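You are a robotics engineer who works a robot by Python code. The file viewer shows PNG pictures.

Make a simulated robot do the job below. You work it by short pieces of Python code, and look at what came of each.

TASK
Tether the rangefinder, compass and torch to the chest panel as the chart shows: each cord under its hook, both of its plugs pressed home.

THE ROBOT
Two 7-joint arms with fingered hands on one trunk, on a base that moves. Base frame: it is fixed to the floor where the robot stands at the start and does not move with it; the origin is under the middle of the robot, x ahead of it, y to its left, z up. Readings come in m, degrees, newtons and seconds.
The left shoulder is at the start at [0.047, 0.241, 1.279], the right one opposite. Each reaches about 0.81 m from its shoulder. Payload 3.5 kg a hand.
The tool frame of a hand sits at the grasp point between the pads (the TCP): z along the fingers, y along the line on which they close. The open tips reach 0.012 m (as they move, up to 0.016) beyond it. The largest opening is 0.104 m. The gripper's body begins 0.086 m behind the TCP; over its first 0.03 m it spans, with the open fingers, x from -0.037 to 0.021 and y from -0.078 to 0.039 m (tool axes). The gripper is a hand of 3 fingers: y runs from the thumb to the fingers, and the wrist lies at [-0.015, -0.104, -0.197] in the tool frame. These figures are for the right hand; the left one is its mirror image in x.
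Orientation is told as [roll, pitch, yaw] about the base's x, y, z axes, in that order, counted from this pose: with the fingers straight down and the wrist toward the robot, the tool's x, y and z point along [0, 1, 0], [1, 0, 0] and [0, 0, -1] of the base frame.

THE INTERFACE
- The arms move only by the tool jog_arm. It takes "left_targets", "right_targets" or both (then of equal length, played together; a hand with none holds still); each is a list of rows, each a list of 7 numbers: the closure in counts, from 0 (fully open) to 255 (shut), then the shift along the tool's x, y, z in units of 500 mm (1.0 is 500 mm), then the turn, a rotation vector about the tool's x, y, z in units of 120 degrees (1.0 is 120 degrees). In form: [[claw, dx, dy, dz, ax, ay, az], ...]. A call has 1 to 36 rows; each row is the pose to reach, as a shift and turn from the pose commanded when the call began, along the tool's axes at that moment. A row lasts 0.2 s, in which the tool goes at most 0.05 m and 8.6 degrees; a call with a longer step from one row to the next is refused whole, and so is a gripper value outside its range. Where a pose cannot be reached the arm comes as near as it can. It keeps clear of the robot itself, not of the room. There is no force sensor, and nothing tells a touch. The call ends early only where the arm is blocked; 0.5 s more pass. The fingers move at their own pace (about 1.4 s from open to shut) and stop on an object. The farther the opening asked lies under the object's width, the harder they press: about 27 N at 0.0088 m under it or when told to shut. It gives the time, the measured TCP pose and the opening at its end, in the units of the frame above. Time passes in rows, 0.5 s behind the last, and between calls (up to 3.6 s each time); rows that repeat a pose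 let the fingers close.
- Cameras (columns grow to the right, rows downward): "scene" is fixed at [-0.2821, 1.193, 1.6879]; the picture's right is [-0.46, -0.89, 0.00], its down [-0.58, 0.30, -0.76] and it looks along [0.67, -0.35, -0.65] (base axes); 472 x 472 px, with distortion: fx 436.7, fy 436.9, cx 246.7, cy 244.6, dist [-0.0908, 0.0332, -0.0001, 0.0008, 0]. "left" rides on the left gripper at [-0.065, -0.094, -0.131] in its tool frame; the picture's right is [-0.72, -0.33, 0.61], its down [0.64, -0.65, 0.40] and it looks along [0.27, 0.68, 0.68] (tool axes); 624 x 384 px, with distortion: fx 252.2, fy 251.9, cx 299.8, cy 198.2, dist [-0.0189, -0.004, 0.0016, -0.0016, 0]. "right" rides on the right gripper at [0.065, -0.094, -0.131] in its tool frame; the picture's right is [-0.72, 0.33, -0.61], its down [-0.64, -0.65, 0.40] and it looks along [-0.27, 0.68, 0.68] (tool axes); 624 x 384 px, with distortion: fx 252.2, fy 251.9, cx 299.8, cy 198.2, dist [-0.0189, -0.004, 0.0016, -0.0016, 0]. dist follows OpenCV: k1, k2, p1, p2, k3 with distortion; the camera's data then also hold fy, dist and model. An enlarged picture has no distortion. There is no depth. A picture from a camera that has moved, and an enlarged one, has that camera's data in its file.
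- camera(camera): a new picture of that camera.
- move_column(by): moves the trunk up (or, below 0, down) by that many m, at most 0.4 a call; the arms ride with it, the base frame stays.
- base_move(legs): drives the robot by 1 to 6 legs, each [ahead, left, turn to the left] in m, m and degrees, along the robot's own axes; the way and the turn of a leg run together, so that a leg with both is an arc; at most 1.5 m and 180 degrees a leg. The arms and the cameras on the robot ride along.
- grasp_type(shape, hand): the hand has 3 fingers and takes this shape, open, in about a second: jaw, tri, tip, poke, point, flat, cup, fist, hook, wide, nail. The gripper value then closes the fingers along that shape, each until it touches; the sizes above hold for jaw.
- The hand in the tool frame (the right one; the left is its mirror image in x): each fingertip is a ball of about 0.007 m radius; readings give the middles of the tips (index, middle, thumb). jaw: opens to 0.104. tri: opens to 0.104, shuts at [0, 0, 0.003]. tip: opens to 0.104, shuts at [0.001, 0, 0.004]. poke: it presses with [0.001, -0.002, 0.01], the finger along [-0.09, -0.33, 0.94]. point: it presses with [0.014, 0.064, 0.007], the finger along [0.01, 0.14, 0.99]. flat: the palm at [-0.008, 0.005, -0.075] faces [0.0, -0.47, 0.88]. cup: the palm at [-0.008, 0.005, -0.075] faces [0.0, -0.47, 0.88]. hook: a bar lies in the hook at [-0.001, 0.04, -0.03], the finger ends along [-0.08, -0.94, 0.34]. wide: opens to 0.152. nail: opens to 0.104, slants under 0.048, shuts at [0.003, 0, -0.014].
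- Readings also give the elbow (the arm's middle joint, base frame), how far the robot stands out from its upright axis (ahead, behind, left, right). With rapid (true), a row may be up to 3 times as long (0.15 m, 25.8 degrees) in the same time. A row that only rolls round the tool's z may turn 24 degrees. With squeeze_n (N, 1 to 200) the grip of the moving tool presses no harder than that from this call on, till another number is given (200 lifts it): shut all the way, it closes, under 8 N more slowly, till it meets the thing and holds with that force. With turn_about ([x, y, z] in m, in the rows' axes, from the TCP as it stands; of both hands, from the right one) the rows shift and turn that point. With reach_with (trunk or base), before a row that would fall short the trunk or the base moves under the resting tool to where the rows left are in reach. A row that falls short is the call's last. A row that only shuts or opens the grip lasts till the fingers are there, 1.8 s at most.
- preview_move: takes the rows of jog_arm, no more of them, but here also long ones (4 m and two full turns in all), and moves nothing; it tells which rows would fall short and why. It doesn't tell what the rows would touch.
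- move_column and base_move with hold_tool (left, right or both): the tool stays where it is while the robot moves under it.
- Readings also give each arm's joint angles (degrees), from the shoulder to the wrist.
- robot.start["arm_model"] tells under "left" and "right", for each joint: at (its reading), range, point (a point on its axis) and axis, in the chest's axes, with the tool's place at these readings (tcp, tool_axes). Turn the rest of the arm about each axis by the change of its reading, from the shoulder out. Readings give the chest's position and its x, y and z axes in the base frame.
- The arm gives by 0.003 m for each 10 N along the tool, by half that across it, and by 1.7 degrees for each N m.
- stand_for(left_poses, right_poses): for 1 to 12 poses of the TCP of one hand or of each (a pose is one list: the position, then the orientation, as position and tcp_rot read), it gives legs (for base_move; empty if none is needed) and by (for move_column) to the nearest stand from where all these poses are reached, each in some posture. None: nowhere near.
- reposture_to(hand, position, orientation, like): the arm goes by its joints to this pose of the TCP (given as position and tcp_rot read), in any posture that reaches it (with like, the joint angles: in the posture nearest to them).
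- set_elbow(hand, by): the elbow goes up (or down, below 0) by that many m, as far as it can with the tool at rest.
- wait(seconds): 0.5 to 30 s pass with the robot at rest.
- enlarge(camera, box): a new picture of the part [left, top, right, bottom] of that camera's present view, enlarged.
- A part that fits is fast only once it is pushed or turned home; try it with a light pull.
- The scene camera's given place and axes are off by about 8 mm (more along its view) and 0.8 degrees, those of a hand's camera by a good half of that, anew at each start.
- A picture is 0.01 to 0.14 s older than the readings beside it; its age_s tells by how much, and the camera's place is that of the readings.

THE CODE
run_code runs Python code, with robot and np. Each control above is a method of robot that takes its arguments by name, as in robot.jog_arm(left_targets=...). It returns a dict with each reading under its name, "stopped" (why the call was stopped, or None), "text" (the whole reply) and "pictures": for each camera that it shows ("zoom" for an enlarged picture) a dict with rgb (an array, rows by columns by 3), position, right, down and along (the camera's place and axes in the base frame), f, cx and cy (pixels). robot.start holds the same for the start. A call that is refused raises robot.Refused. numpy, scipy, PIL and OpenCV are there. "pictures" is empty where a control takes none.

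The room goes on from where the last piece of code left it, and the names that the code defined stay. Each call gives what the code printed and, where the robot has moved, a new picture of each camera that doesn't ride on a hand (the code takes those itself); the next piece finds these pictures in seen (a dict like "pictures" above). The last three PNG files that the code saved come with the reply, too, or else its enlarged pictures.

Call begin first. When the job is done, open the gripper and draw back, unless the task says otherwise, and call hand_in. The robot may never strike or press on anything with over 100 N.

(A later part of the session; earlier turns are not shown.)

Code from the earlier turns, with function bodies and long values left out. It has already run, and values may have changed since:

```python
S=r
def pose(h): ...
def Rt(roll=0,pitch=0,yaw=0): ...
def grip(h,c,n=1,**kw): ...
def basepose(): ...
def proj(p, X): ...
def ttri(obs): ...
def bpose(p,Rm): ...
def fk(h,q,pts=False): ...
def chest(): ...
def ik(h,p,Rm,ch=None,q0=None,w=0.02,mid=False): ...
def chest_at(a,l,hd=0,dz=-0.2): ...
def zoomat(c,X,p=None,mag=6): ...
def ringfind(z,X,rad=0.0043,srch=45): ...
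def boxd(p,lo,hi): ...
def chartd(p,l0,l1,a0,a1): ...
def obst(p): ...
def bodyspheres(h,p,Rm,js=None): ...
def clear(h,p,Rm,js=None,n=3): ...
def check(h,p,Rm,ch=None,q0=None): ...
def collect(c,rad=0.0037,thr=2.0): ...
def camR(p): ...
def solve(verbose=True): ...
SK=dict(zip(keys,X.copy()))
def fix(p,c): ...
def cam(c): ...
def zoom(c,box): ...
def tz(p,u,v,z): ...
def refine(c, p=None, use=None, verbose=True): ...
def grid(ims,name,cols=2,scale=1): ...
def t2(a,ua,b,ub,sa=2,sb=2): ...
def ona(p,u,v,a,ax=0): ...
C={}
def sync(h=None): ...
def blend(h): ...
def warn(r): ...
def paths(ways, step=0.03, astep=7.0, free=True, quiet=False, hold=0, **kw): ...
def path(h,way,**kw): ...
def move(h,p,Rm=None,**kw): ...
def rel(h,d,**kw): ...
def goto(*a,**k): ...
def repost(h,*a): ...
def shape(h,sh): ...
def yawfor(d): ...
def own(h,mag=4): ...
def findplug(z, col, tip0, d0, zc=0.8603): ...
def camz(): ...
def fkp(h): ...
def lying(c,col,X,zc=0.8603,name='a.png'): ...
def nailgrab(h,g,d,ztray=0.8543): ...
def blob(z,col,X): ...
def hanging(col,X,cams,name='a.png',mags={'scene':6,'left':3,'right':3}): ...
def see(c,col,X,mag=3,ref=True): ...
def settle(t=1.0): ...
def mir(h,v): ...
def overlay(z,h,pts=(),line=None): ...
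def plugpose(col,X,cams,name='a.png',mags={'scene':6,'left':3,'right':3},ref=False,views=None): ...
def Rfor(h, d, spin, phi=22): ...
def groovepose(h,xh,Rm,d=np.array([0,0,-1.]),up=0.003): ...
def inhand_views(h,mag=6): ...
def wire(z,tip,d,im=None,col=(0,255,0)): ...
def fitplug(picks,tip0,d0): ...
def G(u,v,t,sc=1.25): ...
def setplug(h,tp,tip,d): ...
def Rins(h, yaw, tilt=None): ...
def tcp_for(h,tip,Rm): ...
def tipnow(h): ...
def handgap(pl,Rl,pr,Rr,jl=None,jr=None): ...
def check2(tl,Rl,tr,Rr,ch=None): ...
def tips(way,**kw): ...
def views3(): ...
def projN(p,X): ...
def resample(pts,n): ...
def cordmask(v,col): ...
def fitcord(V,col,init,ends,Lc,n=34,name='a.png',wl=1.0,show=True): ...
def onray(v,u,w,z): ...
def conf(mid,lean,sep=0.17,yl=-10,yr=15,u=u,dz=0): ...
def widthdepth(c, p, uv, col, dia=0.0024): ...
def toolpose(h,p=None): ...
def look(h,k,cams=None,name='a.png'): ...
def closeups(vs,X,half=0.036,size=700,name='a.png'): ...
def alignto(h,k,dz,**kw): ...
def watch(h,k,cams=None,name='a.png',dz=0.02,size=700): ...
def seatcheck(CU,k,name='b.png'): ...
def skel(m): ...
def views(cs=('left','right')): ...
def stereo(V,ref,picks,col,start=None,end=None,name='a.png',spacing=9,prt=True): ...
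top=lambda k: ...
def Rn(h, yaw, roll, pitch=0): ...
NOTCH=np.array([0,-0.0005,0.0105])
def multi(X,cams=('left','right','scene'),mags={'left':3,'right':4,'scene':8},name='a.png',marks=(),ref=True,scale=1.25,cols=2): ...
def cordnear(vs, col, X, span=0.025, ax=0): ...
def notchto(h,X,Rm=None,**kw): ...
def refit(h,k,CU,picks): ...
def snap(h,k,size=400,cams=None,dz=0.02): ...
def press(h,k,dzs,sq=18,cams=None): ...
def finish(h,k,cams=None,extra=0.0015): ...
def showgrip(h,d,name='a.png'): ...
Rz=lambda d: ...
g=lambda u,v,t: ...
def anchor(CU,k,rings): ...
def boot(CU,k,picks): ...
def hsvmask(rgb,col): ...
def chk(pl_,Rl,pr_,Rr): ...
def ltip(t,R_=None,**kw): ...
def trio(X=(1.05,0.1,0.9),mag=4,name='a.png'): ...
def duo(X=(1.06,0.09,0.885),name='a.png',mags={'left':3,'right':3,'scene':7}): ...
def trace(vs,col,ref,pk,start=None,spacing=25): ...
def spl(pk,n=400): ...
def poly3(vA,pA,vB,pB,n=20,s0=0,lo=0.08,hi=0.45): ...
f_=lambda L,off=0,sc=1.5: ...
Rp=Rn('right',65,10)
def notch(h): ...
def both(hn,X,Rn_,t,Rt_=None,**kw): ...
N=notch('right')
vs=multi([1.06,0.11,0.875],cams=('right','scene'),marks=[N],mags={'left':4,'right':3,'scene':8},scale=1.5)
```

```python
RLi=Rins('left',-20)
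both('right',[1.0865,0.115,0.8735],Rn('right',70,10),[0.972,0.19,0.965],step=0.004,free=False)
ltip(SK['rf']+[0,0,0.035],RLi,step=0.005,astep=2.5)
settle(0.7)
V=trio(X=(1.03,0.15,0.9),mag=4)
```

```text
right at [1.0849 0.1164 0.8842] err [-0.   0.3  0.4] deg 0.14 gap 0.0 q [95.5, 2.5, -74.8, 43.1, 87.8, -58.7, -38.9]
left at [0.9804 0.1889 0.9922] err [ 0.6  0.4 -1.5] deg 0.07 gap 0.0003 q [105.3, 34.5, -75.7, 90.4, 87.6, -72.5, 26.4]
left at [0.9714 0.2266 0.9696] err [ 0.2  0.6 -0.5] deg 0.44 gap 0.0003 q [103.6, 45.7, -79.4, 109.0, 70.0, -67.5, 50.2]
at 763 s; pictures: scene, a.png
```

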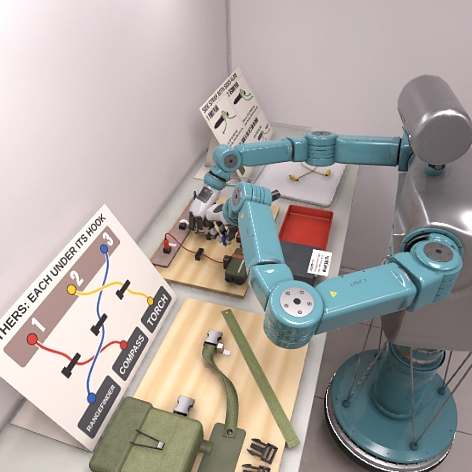

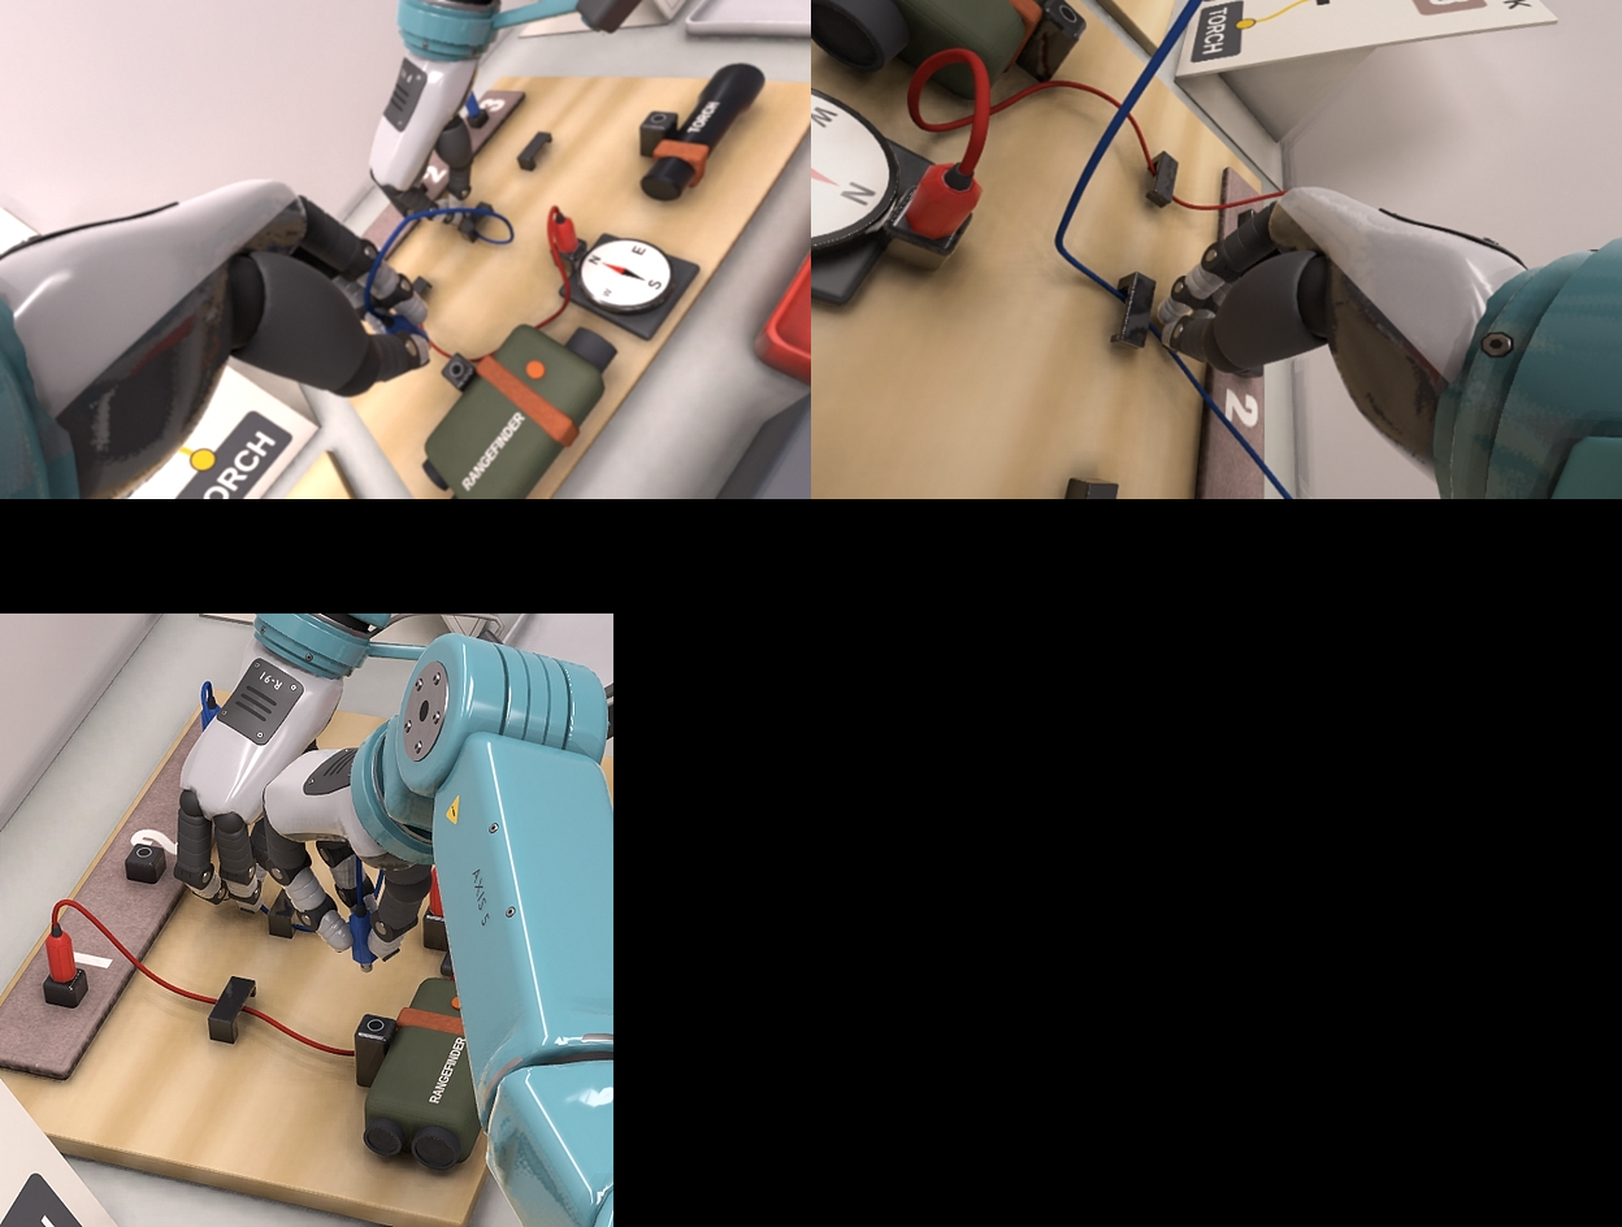

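```python
notchto('right',[1.088,0.113,0.895],step=0.003);notchto('right',[1.088,0.10,0.95],step=0.008)
move('right',[1.04,0.03,0.99],Rt(10,15,40),step=0.012)
alignto('left','rf',0.008,step=0.005);settle(1)
CU=watch('left','rf',cams=('right','scene','left'),size=600)
vs=multi([1.056,0.12,0.88],cams=('right','scene'),mags={'left':4,'right':3,'scene':8},scale=1.3,name='b.png')
```

```text
right at [1.086  0.114  0.9058] err [-0.4 -0.1  0.5] deg 0.14 gap 0.0 q [98.4, 2.8, -76.4, 42.6, 90.9, -59.7, -39.0]
right at [1.0866 0.1005 0.9596] err [ 0.2 -0.6 -0.7] deg 0.08 gap 0.0 q [103.2, 4.1, -73.7, 43.1, 91.7, -65.5, -38.2]
right at [1.0394 0.0299 0.9892] err [-0.6 -0.1 -0.8] deg 0.22 gap 0.0 q [109.2, 11.0, -77.6, 46.0, 95.1, -82.5, -0.8]
left at [0.9715 0.2276 0.9416] err [ 0.2  1.6 -1.5] deg 0.44 gap 0.0003 q [100.4, 46.2, -80.5, 109.9, 66.6, -65.2, 51.1]
at 771 s; pictures: scene, a.png, b.png
```

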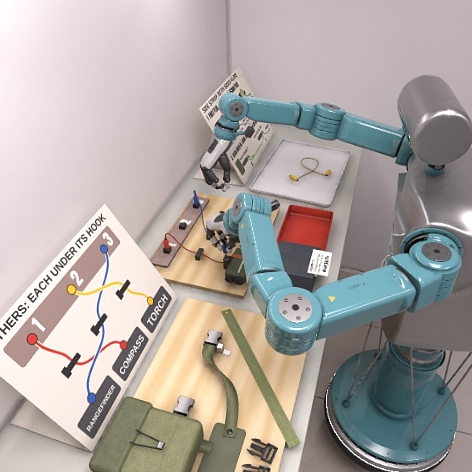

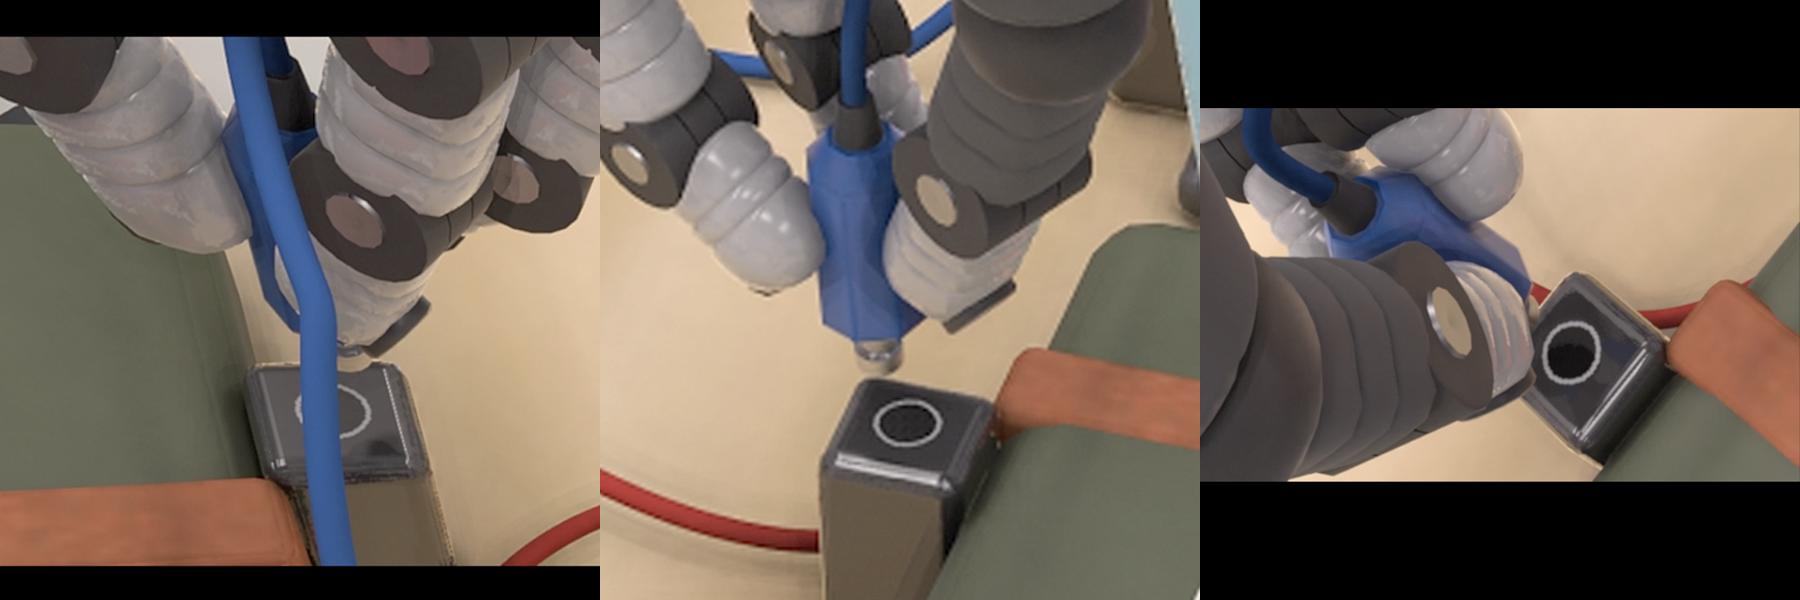

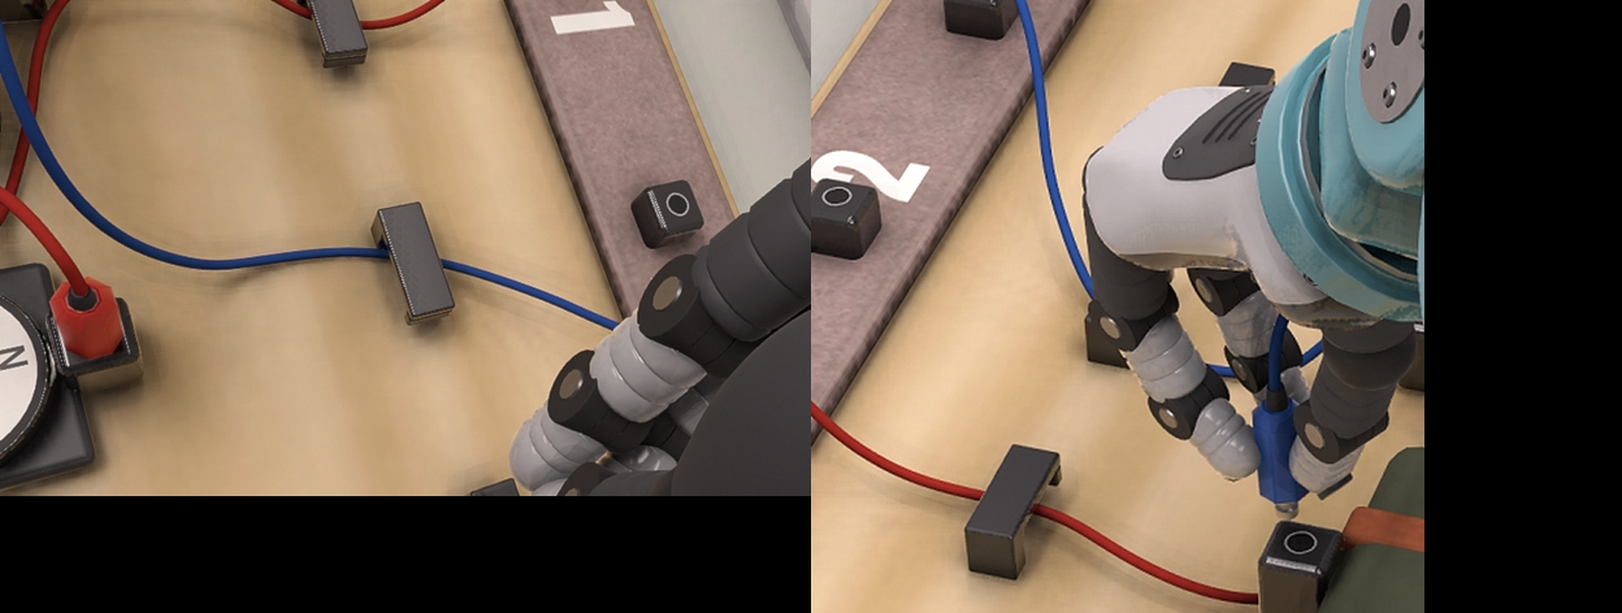

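```python
anchor(CU,'rf',{'right':(333,411),'scene':(908,423),'left':(1572,352)})
refit('left','rf',CU,{'right':[(279,72),None,(349,352)],'scene':[(854,101),(858,137),(878,354)],'left':[(1328,189),(1358,205),None]})
alignto('left','rf',0.003,step=0.003);settle(1)
CU=watch('left','rf',cams=('right','scene','left'),size=600)
```

```text
right ring offset px [0.2 0.7]
scene ring offset px [3.1 0.1]
left ring offset px [ 1.4 -0.1]
res px [ 0.9 -1.3  0.3  3.   1.2 -2.7  0.4 -1.8 -0.5  3.  -1.  -0.8 -0.2  3. ]
left tip in tool [ 0.0033 -0.0016  0.0301] dir in tool [ 0.0881 -0.0572  0.9945] world dir [-0.019  -0.0389 -0.9991]
tip - socket mm [3.43 0.13 7.19]
left at [0.9657 0.2245 0.9395] err [-1.5 -0.2  0.6] deg 0.19 gap 0.0003 q [100.6, 45.6, -81.4, 112.0, 63.5, -66.9, 53.1]
at 773 s; pictures: scene, a.png
```

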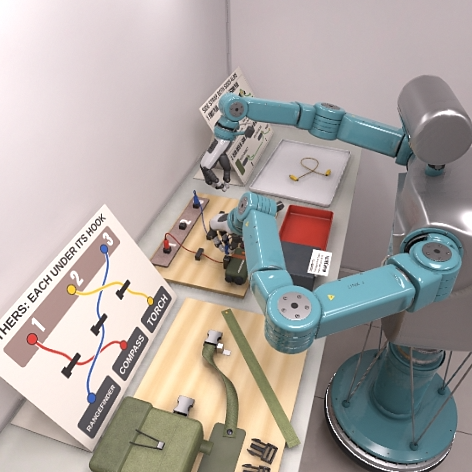

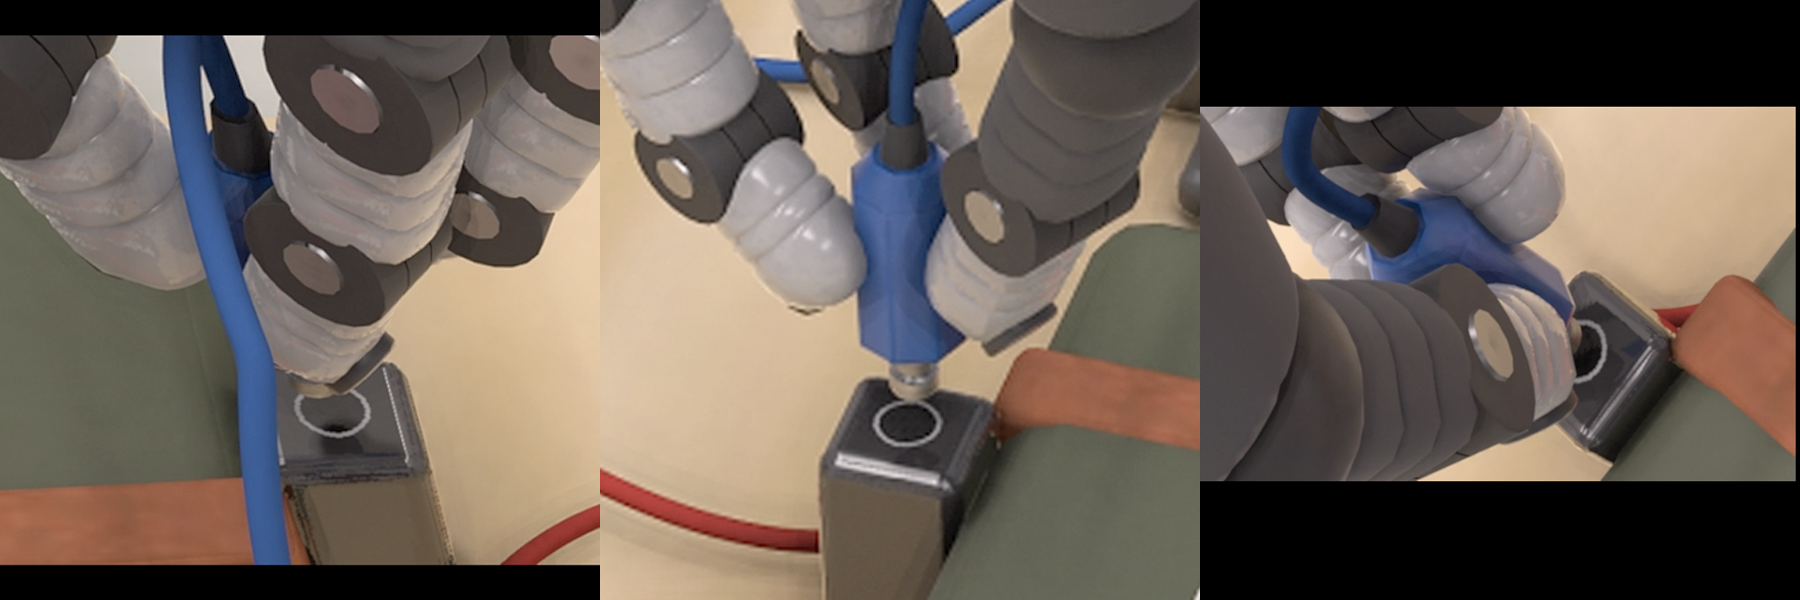

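```python
anchor(CU,'rf',{'right':(333,411),'scene':(908,423),'left':(1576,351)})
refit('left','rf',CU,{'right':[(233,113),None,(313,378)],'scene':[(904,121),(905,155),(914,380)],'left':[(1373,213),(1403,229),None]})
press('left','rf',(0.001,-0.003,-0.007),sq=10,cams=('right','scene'))
```

```text
right ring offset px [0.1 0.7]
scene ring offset px [3.1 0.1]
left ring offset px [-3.6  0. ]
res px [-0.   3.3  1.8  2.7  2.5 -4.   2.7 -0.1  1.1  3.5 -4.6 -1.  -4.   3.2]
left tip in tool [ 0.0026 -0.0024  0.0297] dir in tool [ 0.0953 -0.0567  0.9938] world dir [ 0.003   0.0066 -1.    ]
tip - socket mm [-0.95 -0.4   3.46]
0.001 [-1.3 -0.6 -0.9] [[-0.0088, 0.0052, 0.0043], [0.0081, 0.0067, 0.0059], [0.0004, -0.0125, 0.0028]]
-0.003 [-0.8 -0.6 -0.5] [[-0.0088, 0.0052, 0.0043], [0.0081, 0.0067, 0.0059], [0.0004, -0.0125, 0.0028]]
-0.007 [0.  0.3 0.5] [[-0.0082, 0.0015, 0.003], [0.0071, 0.0086, 0.0046], [-0.0004, -0.0104, 0.0026]]
at 777 s; pictures: scene, a.png
```

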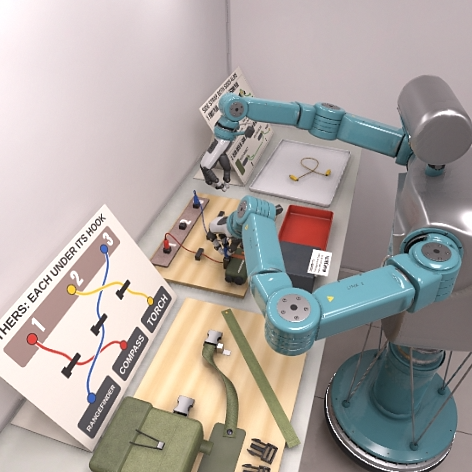

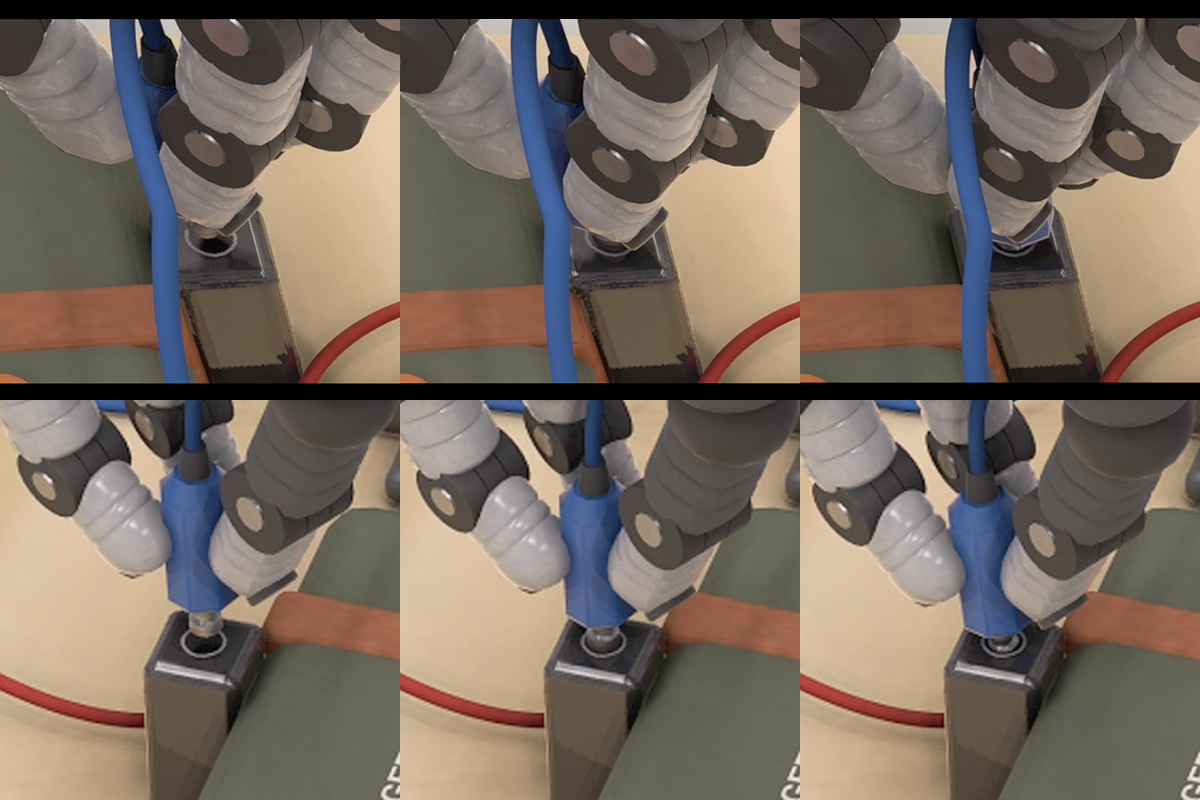

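```python
CU=watch('left','rf',cams=('right','scene','left'),size=600,name='/tmp/t.jpg');seatcheck(CU,'rf','a.png');print(S['left_fingertips'])
```

```text
[[-0.0082, 0.0015, 0.003], [0.0071, 0.0086, 0.0046], [-0.0004, -0.0104, 0.0026]]
at 777 s; pictures: a.png
```

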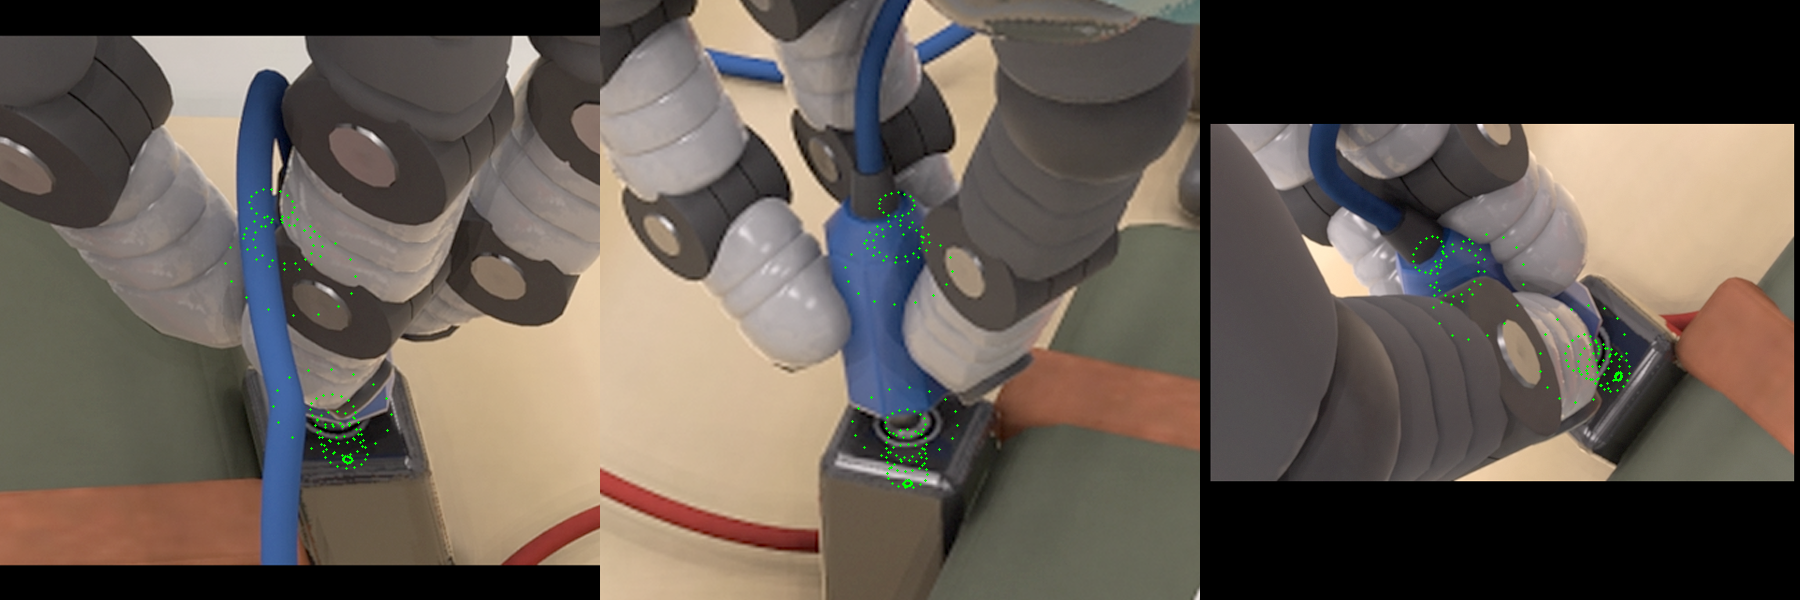

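```python
X=boot(CU,'rf',{'scene':(872-3,173),'left':(1393,223)})
d=(X-SK['rf']);sh=-d[:2]*0.7;print(sh)
rel('left',[sh[0],sh[1],0],step=0.002,free=False,quiet=True);settle(0.5)
rows=[snap('left','rf',cams=('right','scene'),dz=0.01)];print(np.round((fkp('left')-C['left'][0])*1000,1),S['left_fingertips'])
for dd in ([0,0,-0.002],[0,0,-0.002]):
    rel('left',dd,step=0.002,free=False,quiet=True);settle(0.5);rows.append(snap('left','rf',cams=('right','scene'),dz=0.01));print(np.round((fkp('left')-C['left'][0])*1000,1),S['left_fingertips'])
grid([r[i] for i in range(2) for r in rows],'a.png',3,1.2)
```

```text
boot top - socket mm [ 3.4 -0.2 39.2] (seated: 0,0,35.3) [0.0001, 0.0001]
[-0.0024  0.0001]
[1.3 1.2 1.3] [[-0.0092, 0.0006, 0.0031], [0.0071, 0.0086, 0.0046], [-0.0008, -0.0109, 0.0037]]
[1.2 1.  2.3] [[-0.0092, 0.0006, 0.0031], [0.0071, 0.0086, 0.0046], [-0.0008, -0.0109, 0.0037]]
[1.2 0.8 3.8] [[-0.0092, 0.0006, 0.0031], [0.0071, 0.0086, 0.0046], [-0.0008, -0.0109, 0.0037]]
at 780 s; pictures: scene, a.png
```

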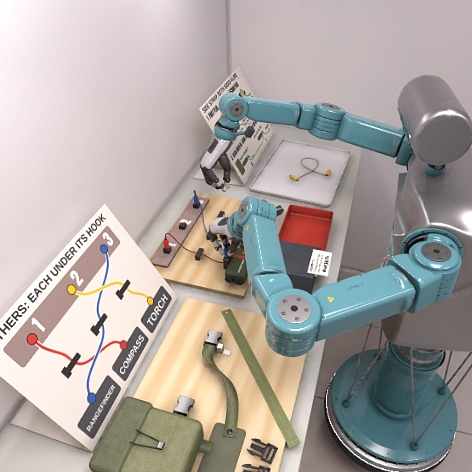

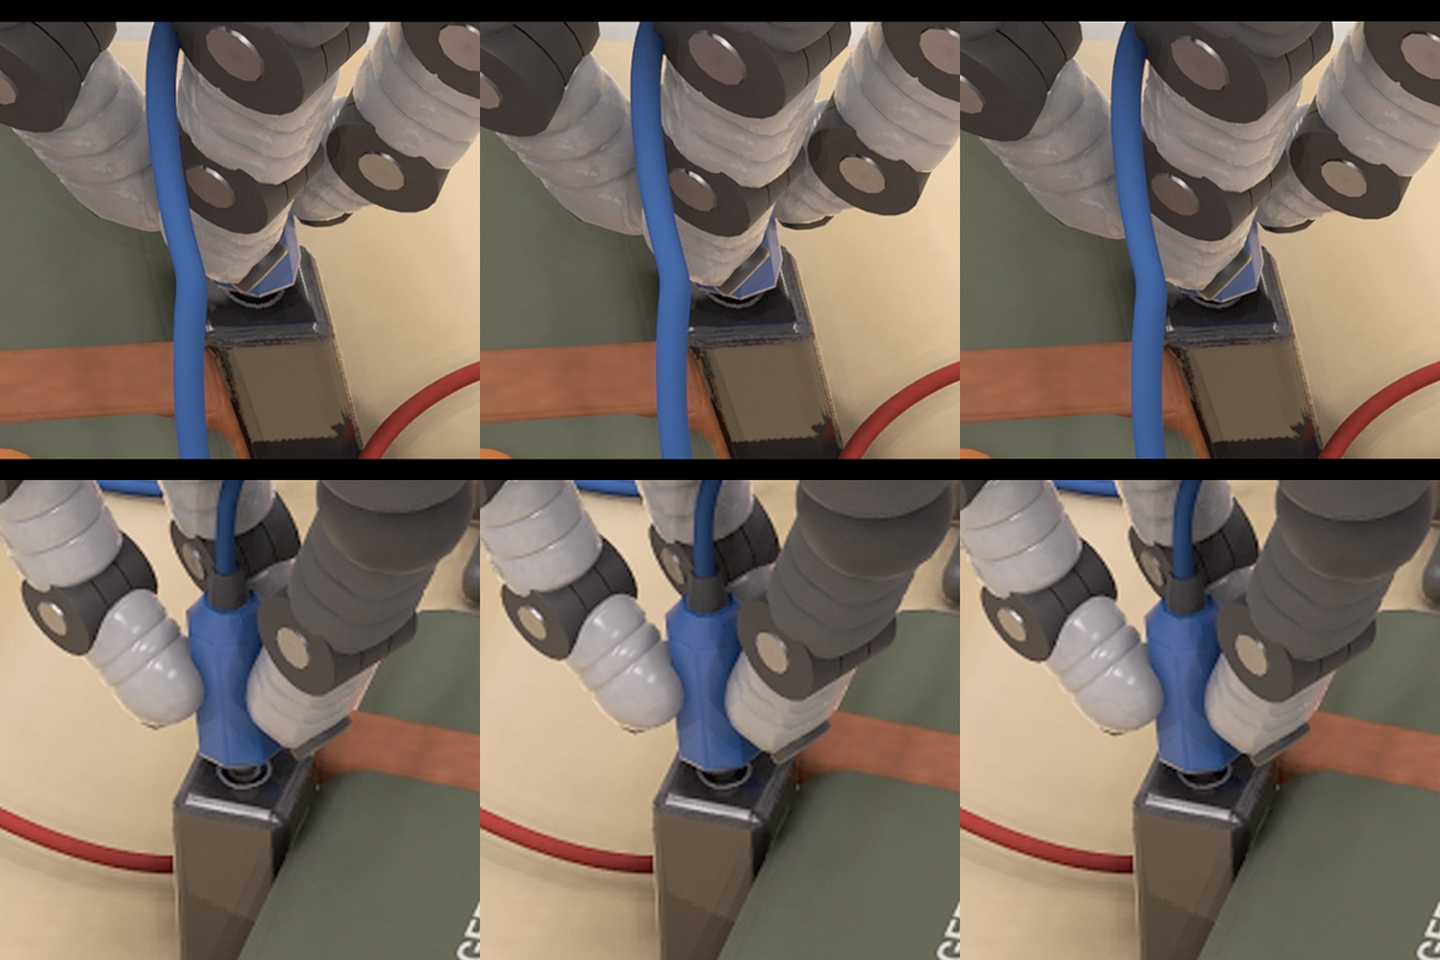

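```python
def push(h,k,steps,cams,sq=None):
    rows=[];kw={} if sq is None else {'squeeze_n':sq}
    for dd in steps:
        dd=[0,0,dd] if np.isscalar(dd) else dd
        rel(h,dd,step=0.002,free=False,quiet=True,**kw);settle(0.5);rows.append(snap(h,k,cams=cams,dz=0.01));print(np.round((fkp(h)-C[h][0])*1000,1),'z',round(fkp(h)[2],4),S[h+'_fingertips'])
    grid([r[i] for i in range(len(cams)) for r in rows],'a.png',len(rows),1.2)
push('left','rf',[[-0.0005,0,-0.0015],-0.0015,-0.0015],('right','scene'),12)
```

```text
[0.3 1.1 3.6] z 0.9265 [[-0.0076, -0.0016, 0.0029], [0.0107, 0.0081, 0.0051], [-0.001, -0.009, 0.003]]
[-0.1  1.2  3.9] z 0.9254 [[-0.0087, -0.0011, 0.002], [0.0107, 0.0081, 0.0051], [-0.001, -0.009, 0.003]]
[0.4 1.5 6.4] z 0.9263 [[-0.0087, -0.0011, 0.002], [0.0107, 0.0081, 0.0051], [-0.0011, -0.0087, 0.0024]]
at 783 s; pictures: scene, a.png
```

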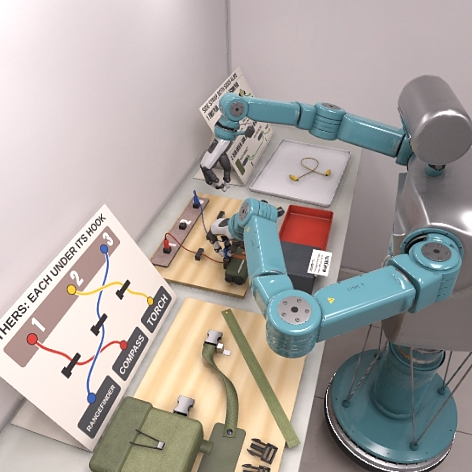

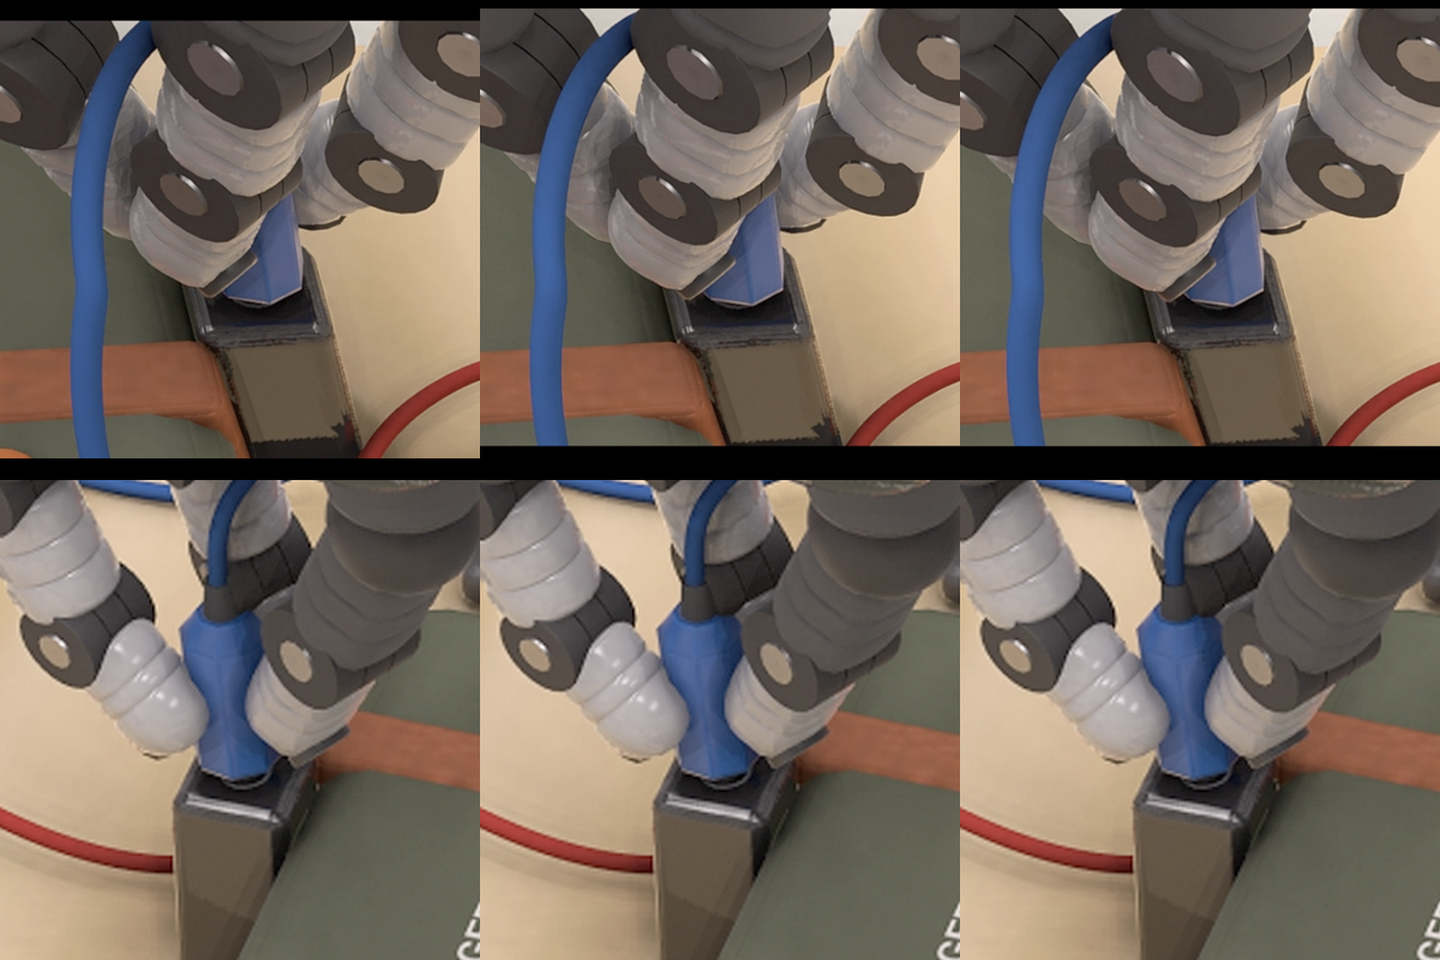

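```python
def unload(h,c=195):
    e=fkp(h)-C[h][0]
    rel(h,list(e*0.8),step=0.003,free=False,quiet=True,squeeze_n=3);settle(0.5);grip(h,c);settle(0.5)
unload('left')
CU=watch('left','rf',cams=('right','scene','left'),size=600,name='/tmp/t.jpg',dz=0.012);seatcheck(CU,'rf','a.png')
```

```text
left gap 0.0245 [[-0.009, 0.0197, 0.0038], [0.0075, 0.0198, 0.0043], [-0.0007, -0.0193, 0.0027]]
at 786 s; pictures: scene, a.png
```

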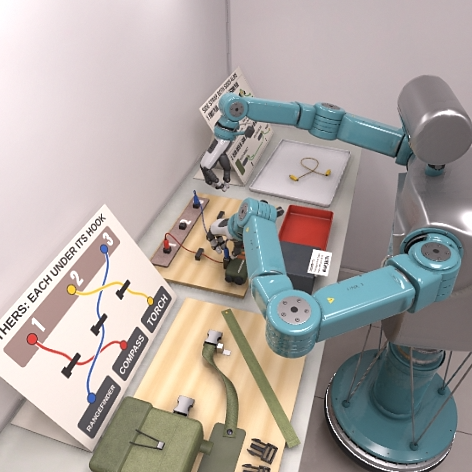

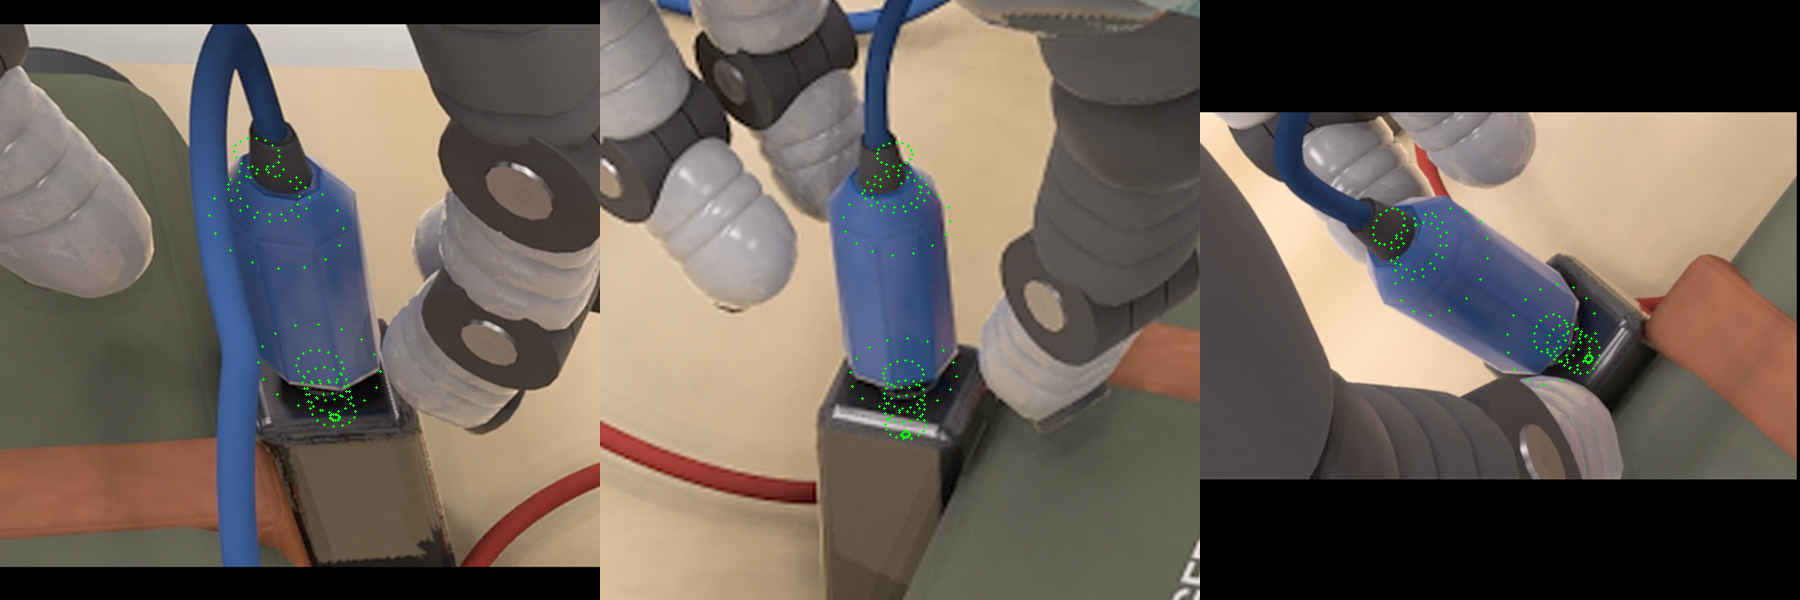

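```python
def regrip(h,k,R_,sq=10,zz=0.023):
    tp=SK[k]+[0,0,zz]-R_@np.array([0,0.0,0.0035])
    move(h,tp,R_,step=0.003,astep=2);move(h,tp,R_)
    grip(h,255,squeeze_n=sq);settle(0.7);print(np.round((fkp(h)-C[h][0])*1000,1),S[h+'_fingertips'])
regrip('left','rf',Rt(-5,0,-20))
push('left','rf',[-0.0025,-0.002,-0.0015],('right','scene'))
```

```text
left at [0.9666 0.2263 0.9318] err [-1.1  0.7 -0.3] deg 0.42 gap 0.0245 q [100.5, 44.0, -81.3, 109.0, 66.4, -68.8, 50.8]
left at [0.9675 0.2262 0.931 ] err [-0.2  0.6 -1.1] deg 0.41 gap 0.0245 q [100.5, 43.9, -81.3, 108.9, 66.4, -68.8, 50.9]
left gap 0.0055 [[-0.0077, 0.0069, 0.0042], [0.0089, 0.01, 0.0041], [-0.0003, -0.0123, 0.003]]
[-0.8 -1.1  0.8] [[-0.0077, 0.0069, 0.0042], [0.0089, 0.01, 0.0041], [-0.0003, -0.0123, 0.003]]
[-0.8 -1.6  2.4] z 0.9317 [[-0.0074, 0.0056, 0.0041], [0.0089, 0.01, 0.0041], [-0.0005, -0.0105, 0.0034]]
[-0.8 -2.3  3.9] z 0.9312 [[-0.0074, 0.0056, 0.0041], [0.0089, 0.01, 0.0041], [-0.0005, -0.0105, 0.0034]]
[-0.8 -2.3  4.9] z 0.9307 [[-0.0074, 0.0056, 0.0041], [0.0089, 0.01, 0.0041], [-0.0005, -0.0105, 0.0034]]
at 793 s; pictures: scene, a.png
```

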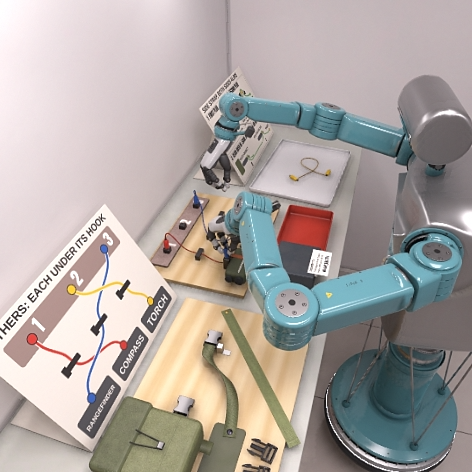

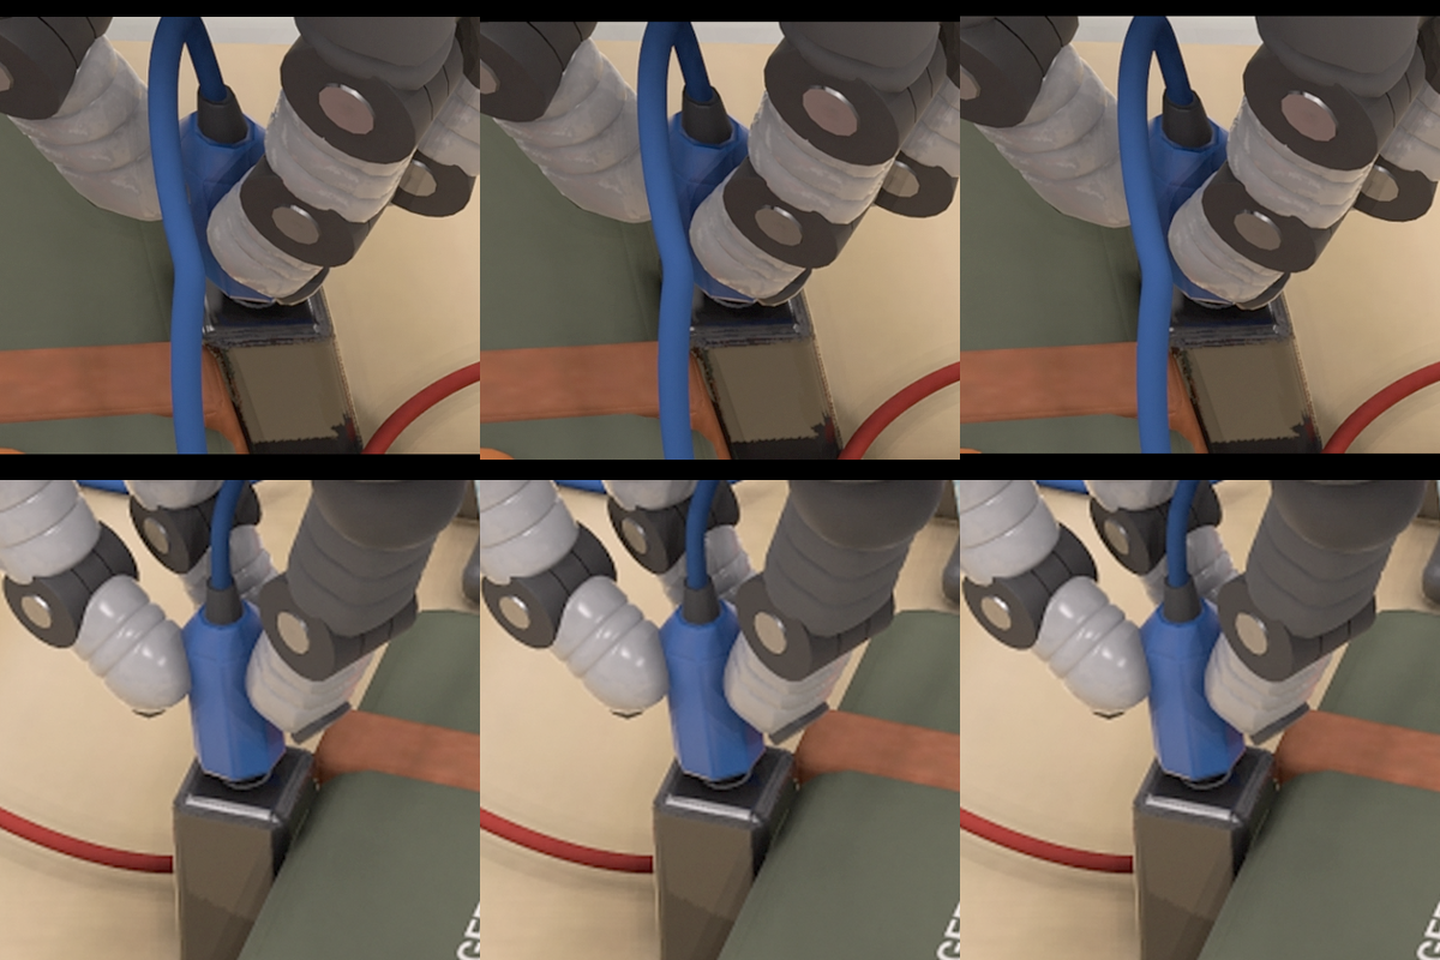

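```python
X,e=ttri([(watch('left','rf',cams=('right',),size=480,dz=0.01,name='/tmp/t.jpg')['right'],1182-960,99),(watch('left','rf',cams=('scene',),size=480,dz=0.01,name='/tmp/t.jpg')['scene'],1179-960-2.5,588-480)])
print(np.round((X-SK['rf'])*1000,1),e)
push('left','rf',[[-0.0015,-0.0015,0],[-0.001,-0.001,-0.0005],-0.0012],('right','scene'))
```

```text
[ 2.6  1.1 36.6] [0.0001, 0.0001]
[-0.4  0.6  3.6] z 0.9294 [[-0.0093, 0.0056, 0.0036], [0.0093, 0.0098, 0.004], [0.0004, -0.0105, 0.0019]]
[0.2 1.4 3.4] z 0.9287 [[-0.0093, 0.0056, 0.0036], [0.0093, 0.0098, 0.004], [0.0012, -0.0098, 0.0013]]
[0.3 0.2 4.7] z 0.9288 [[-0.009, 0.005, 0.003], [0.0093, 0.0098, 0.004], [0.0014, -0.0115, 0.0025]]
at 796 s; pictures: scene, a.png
```

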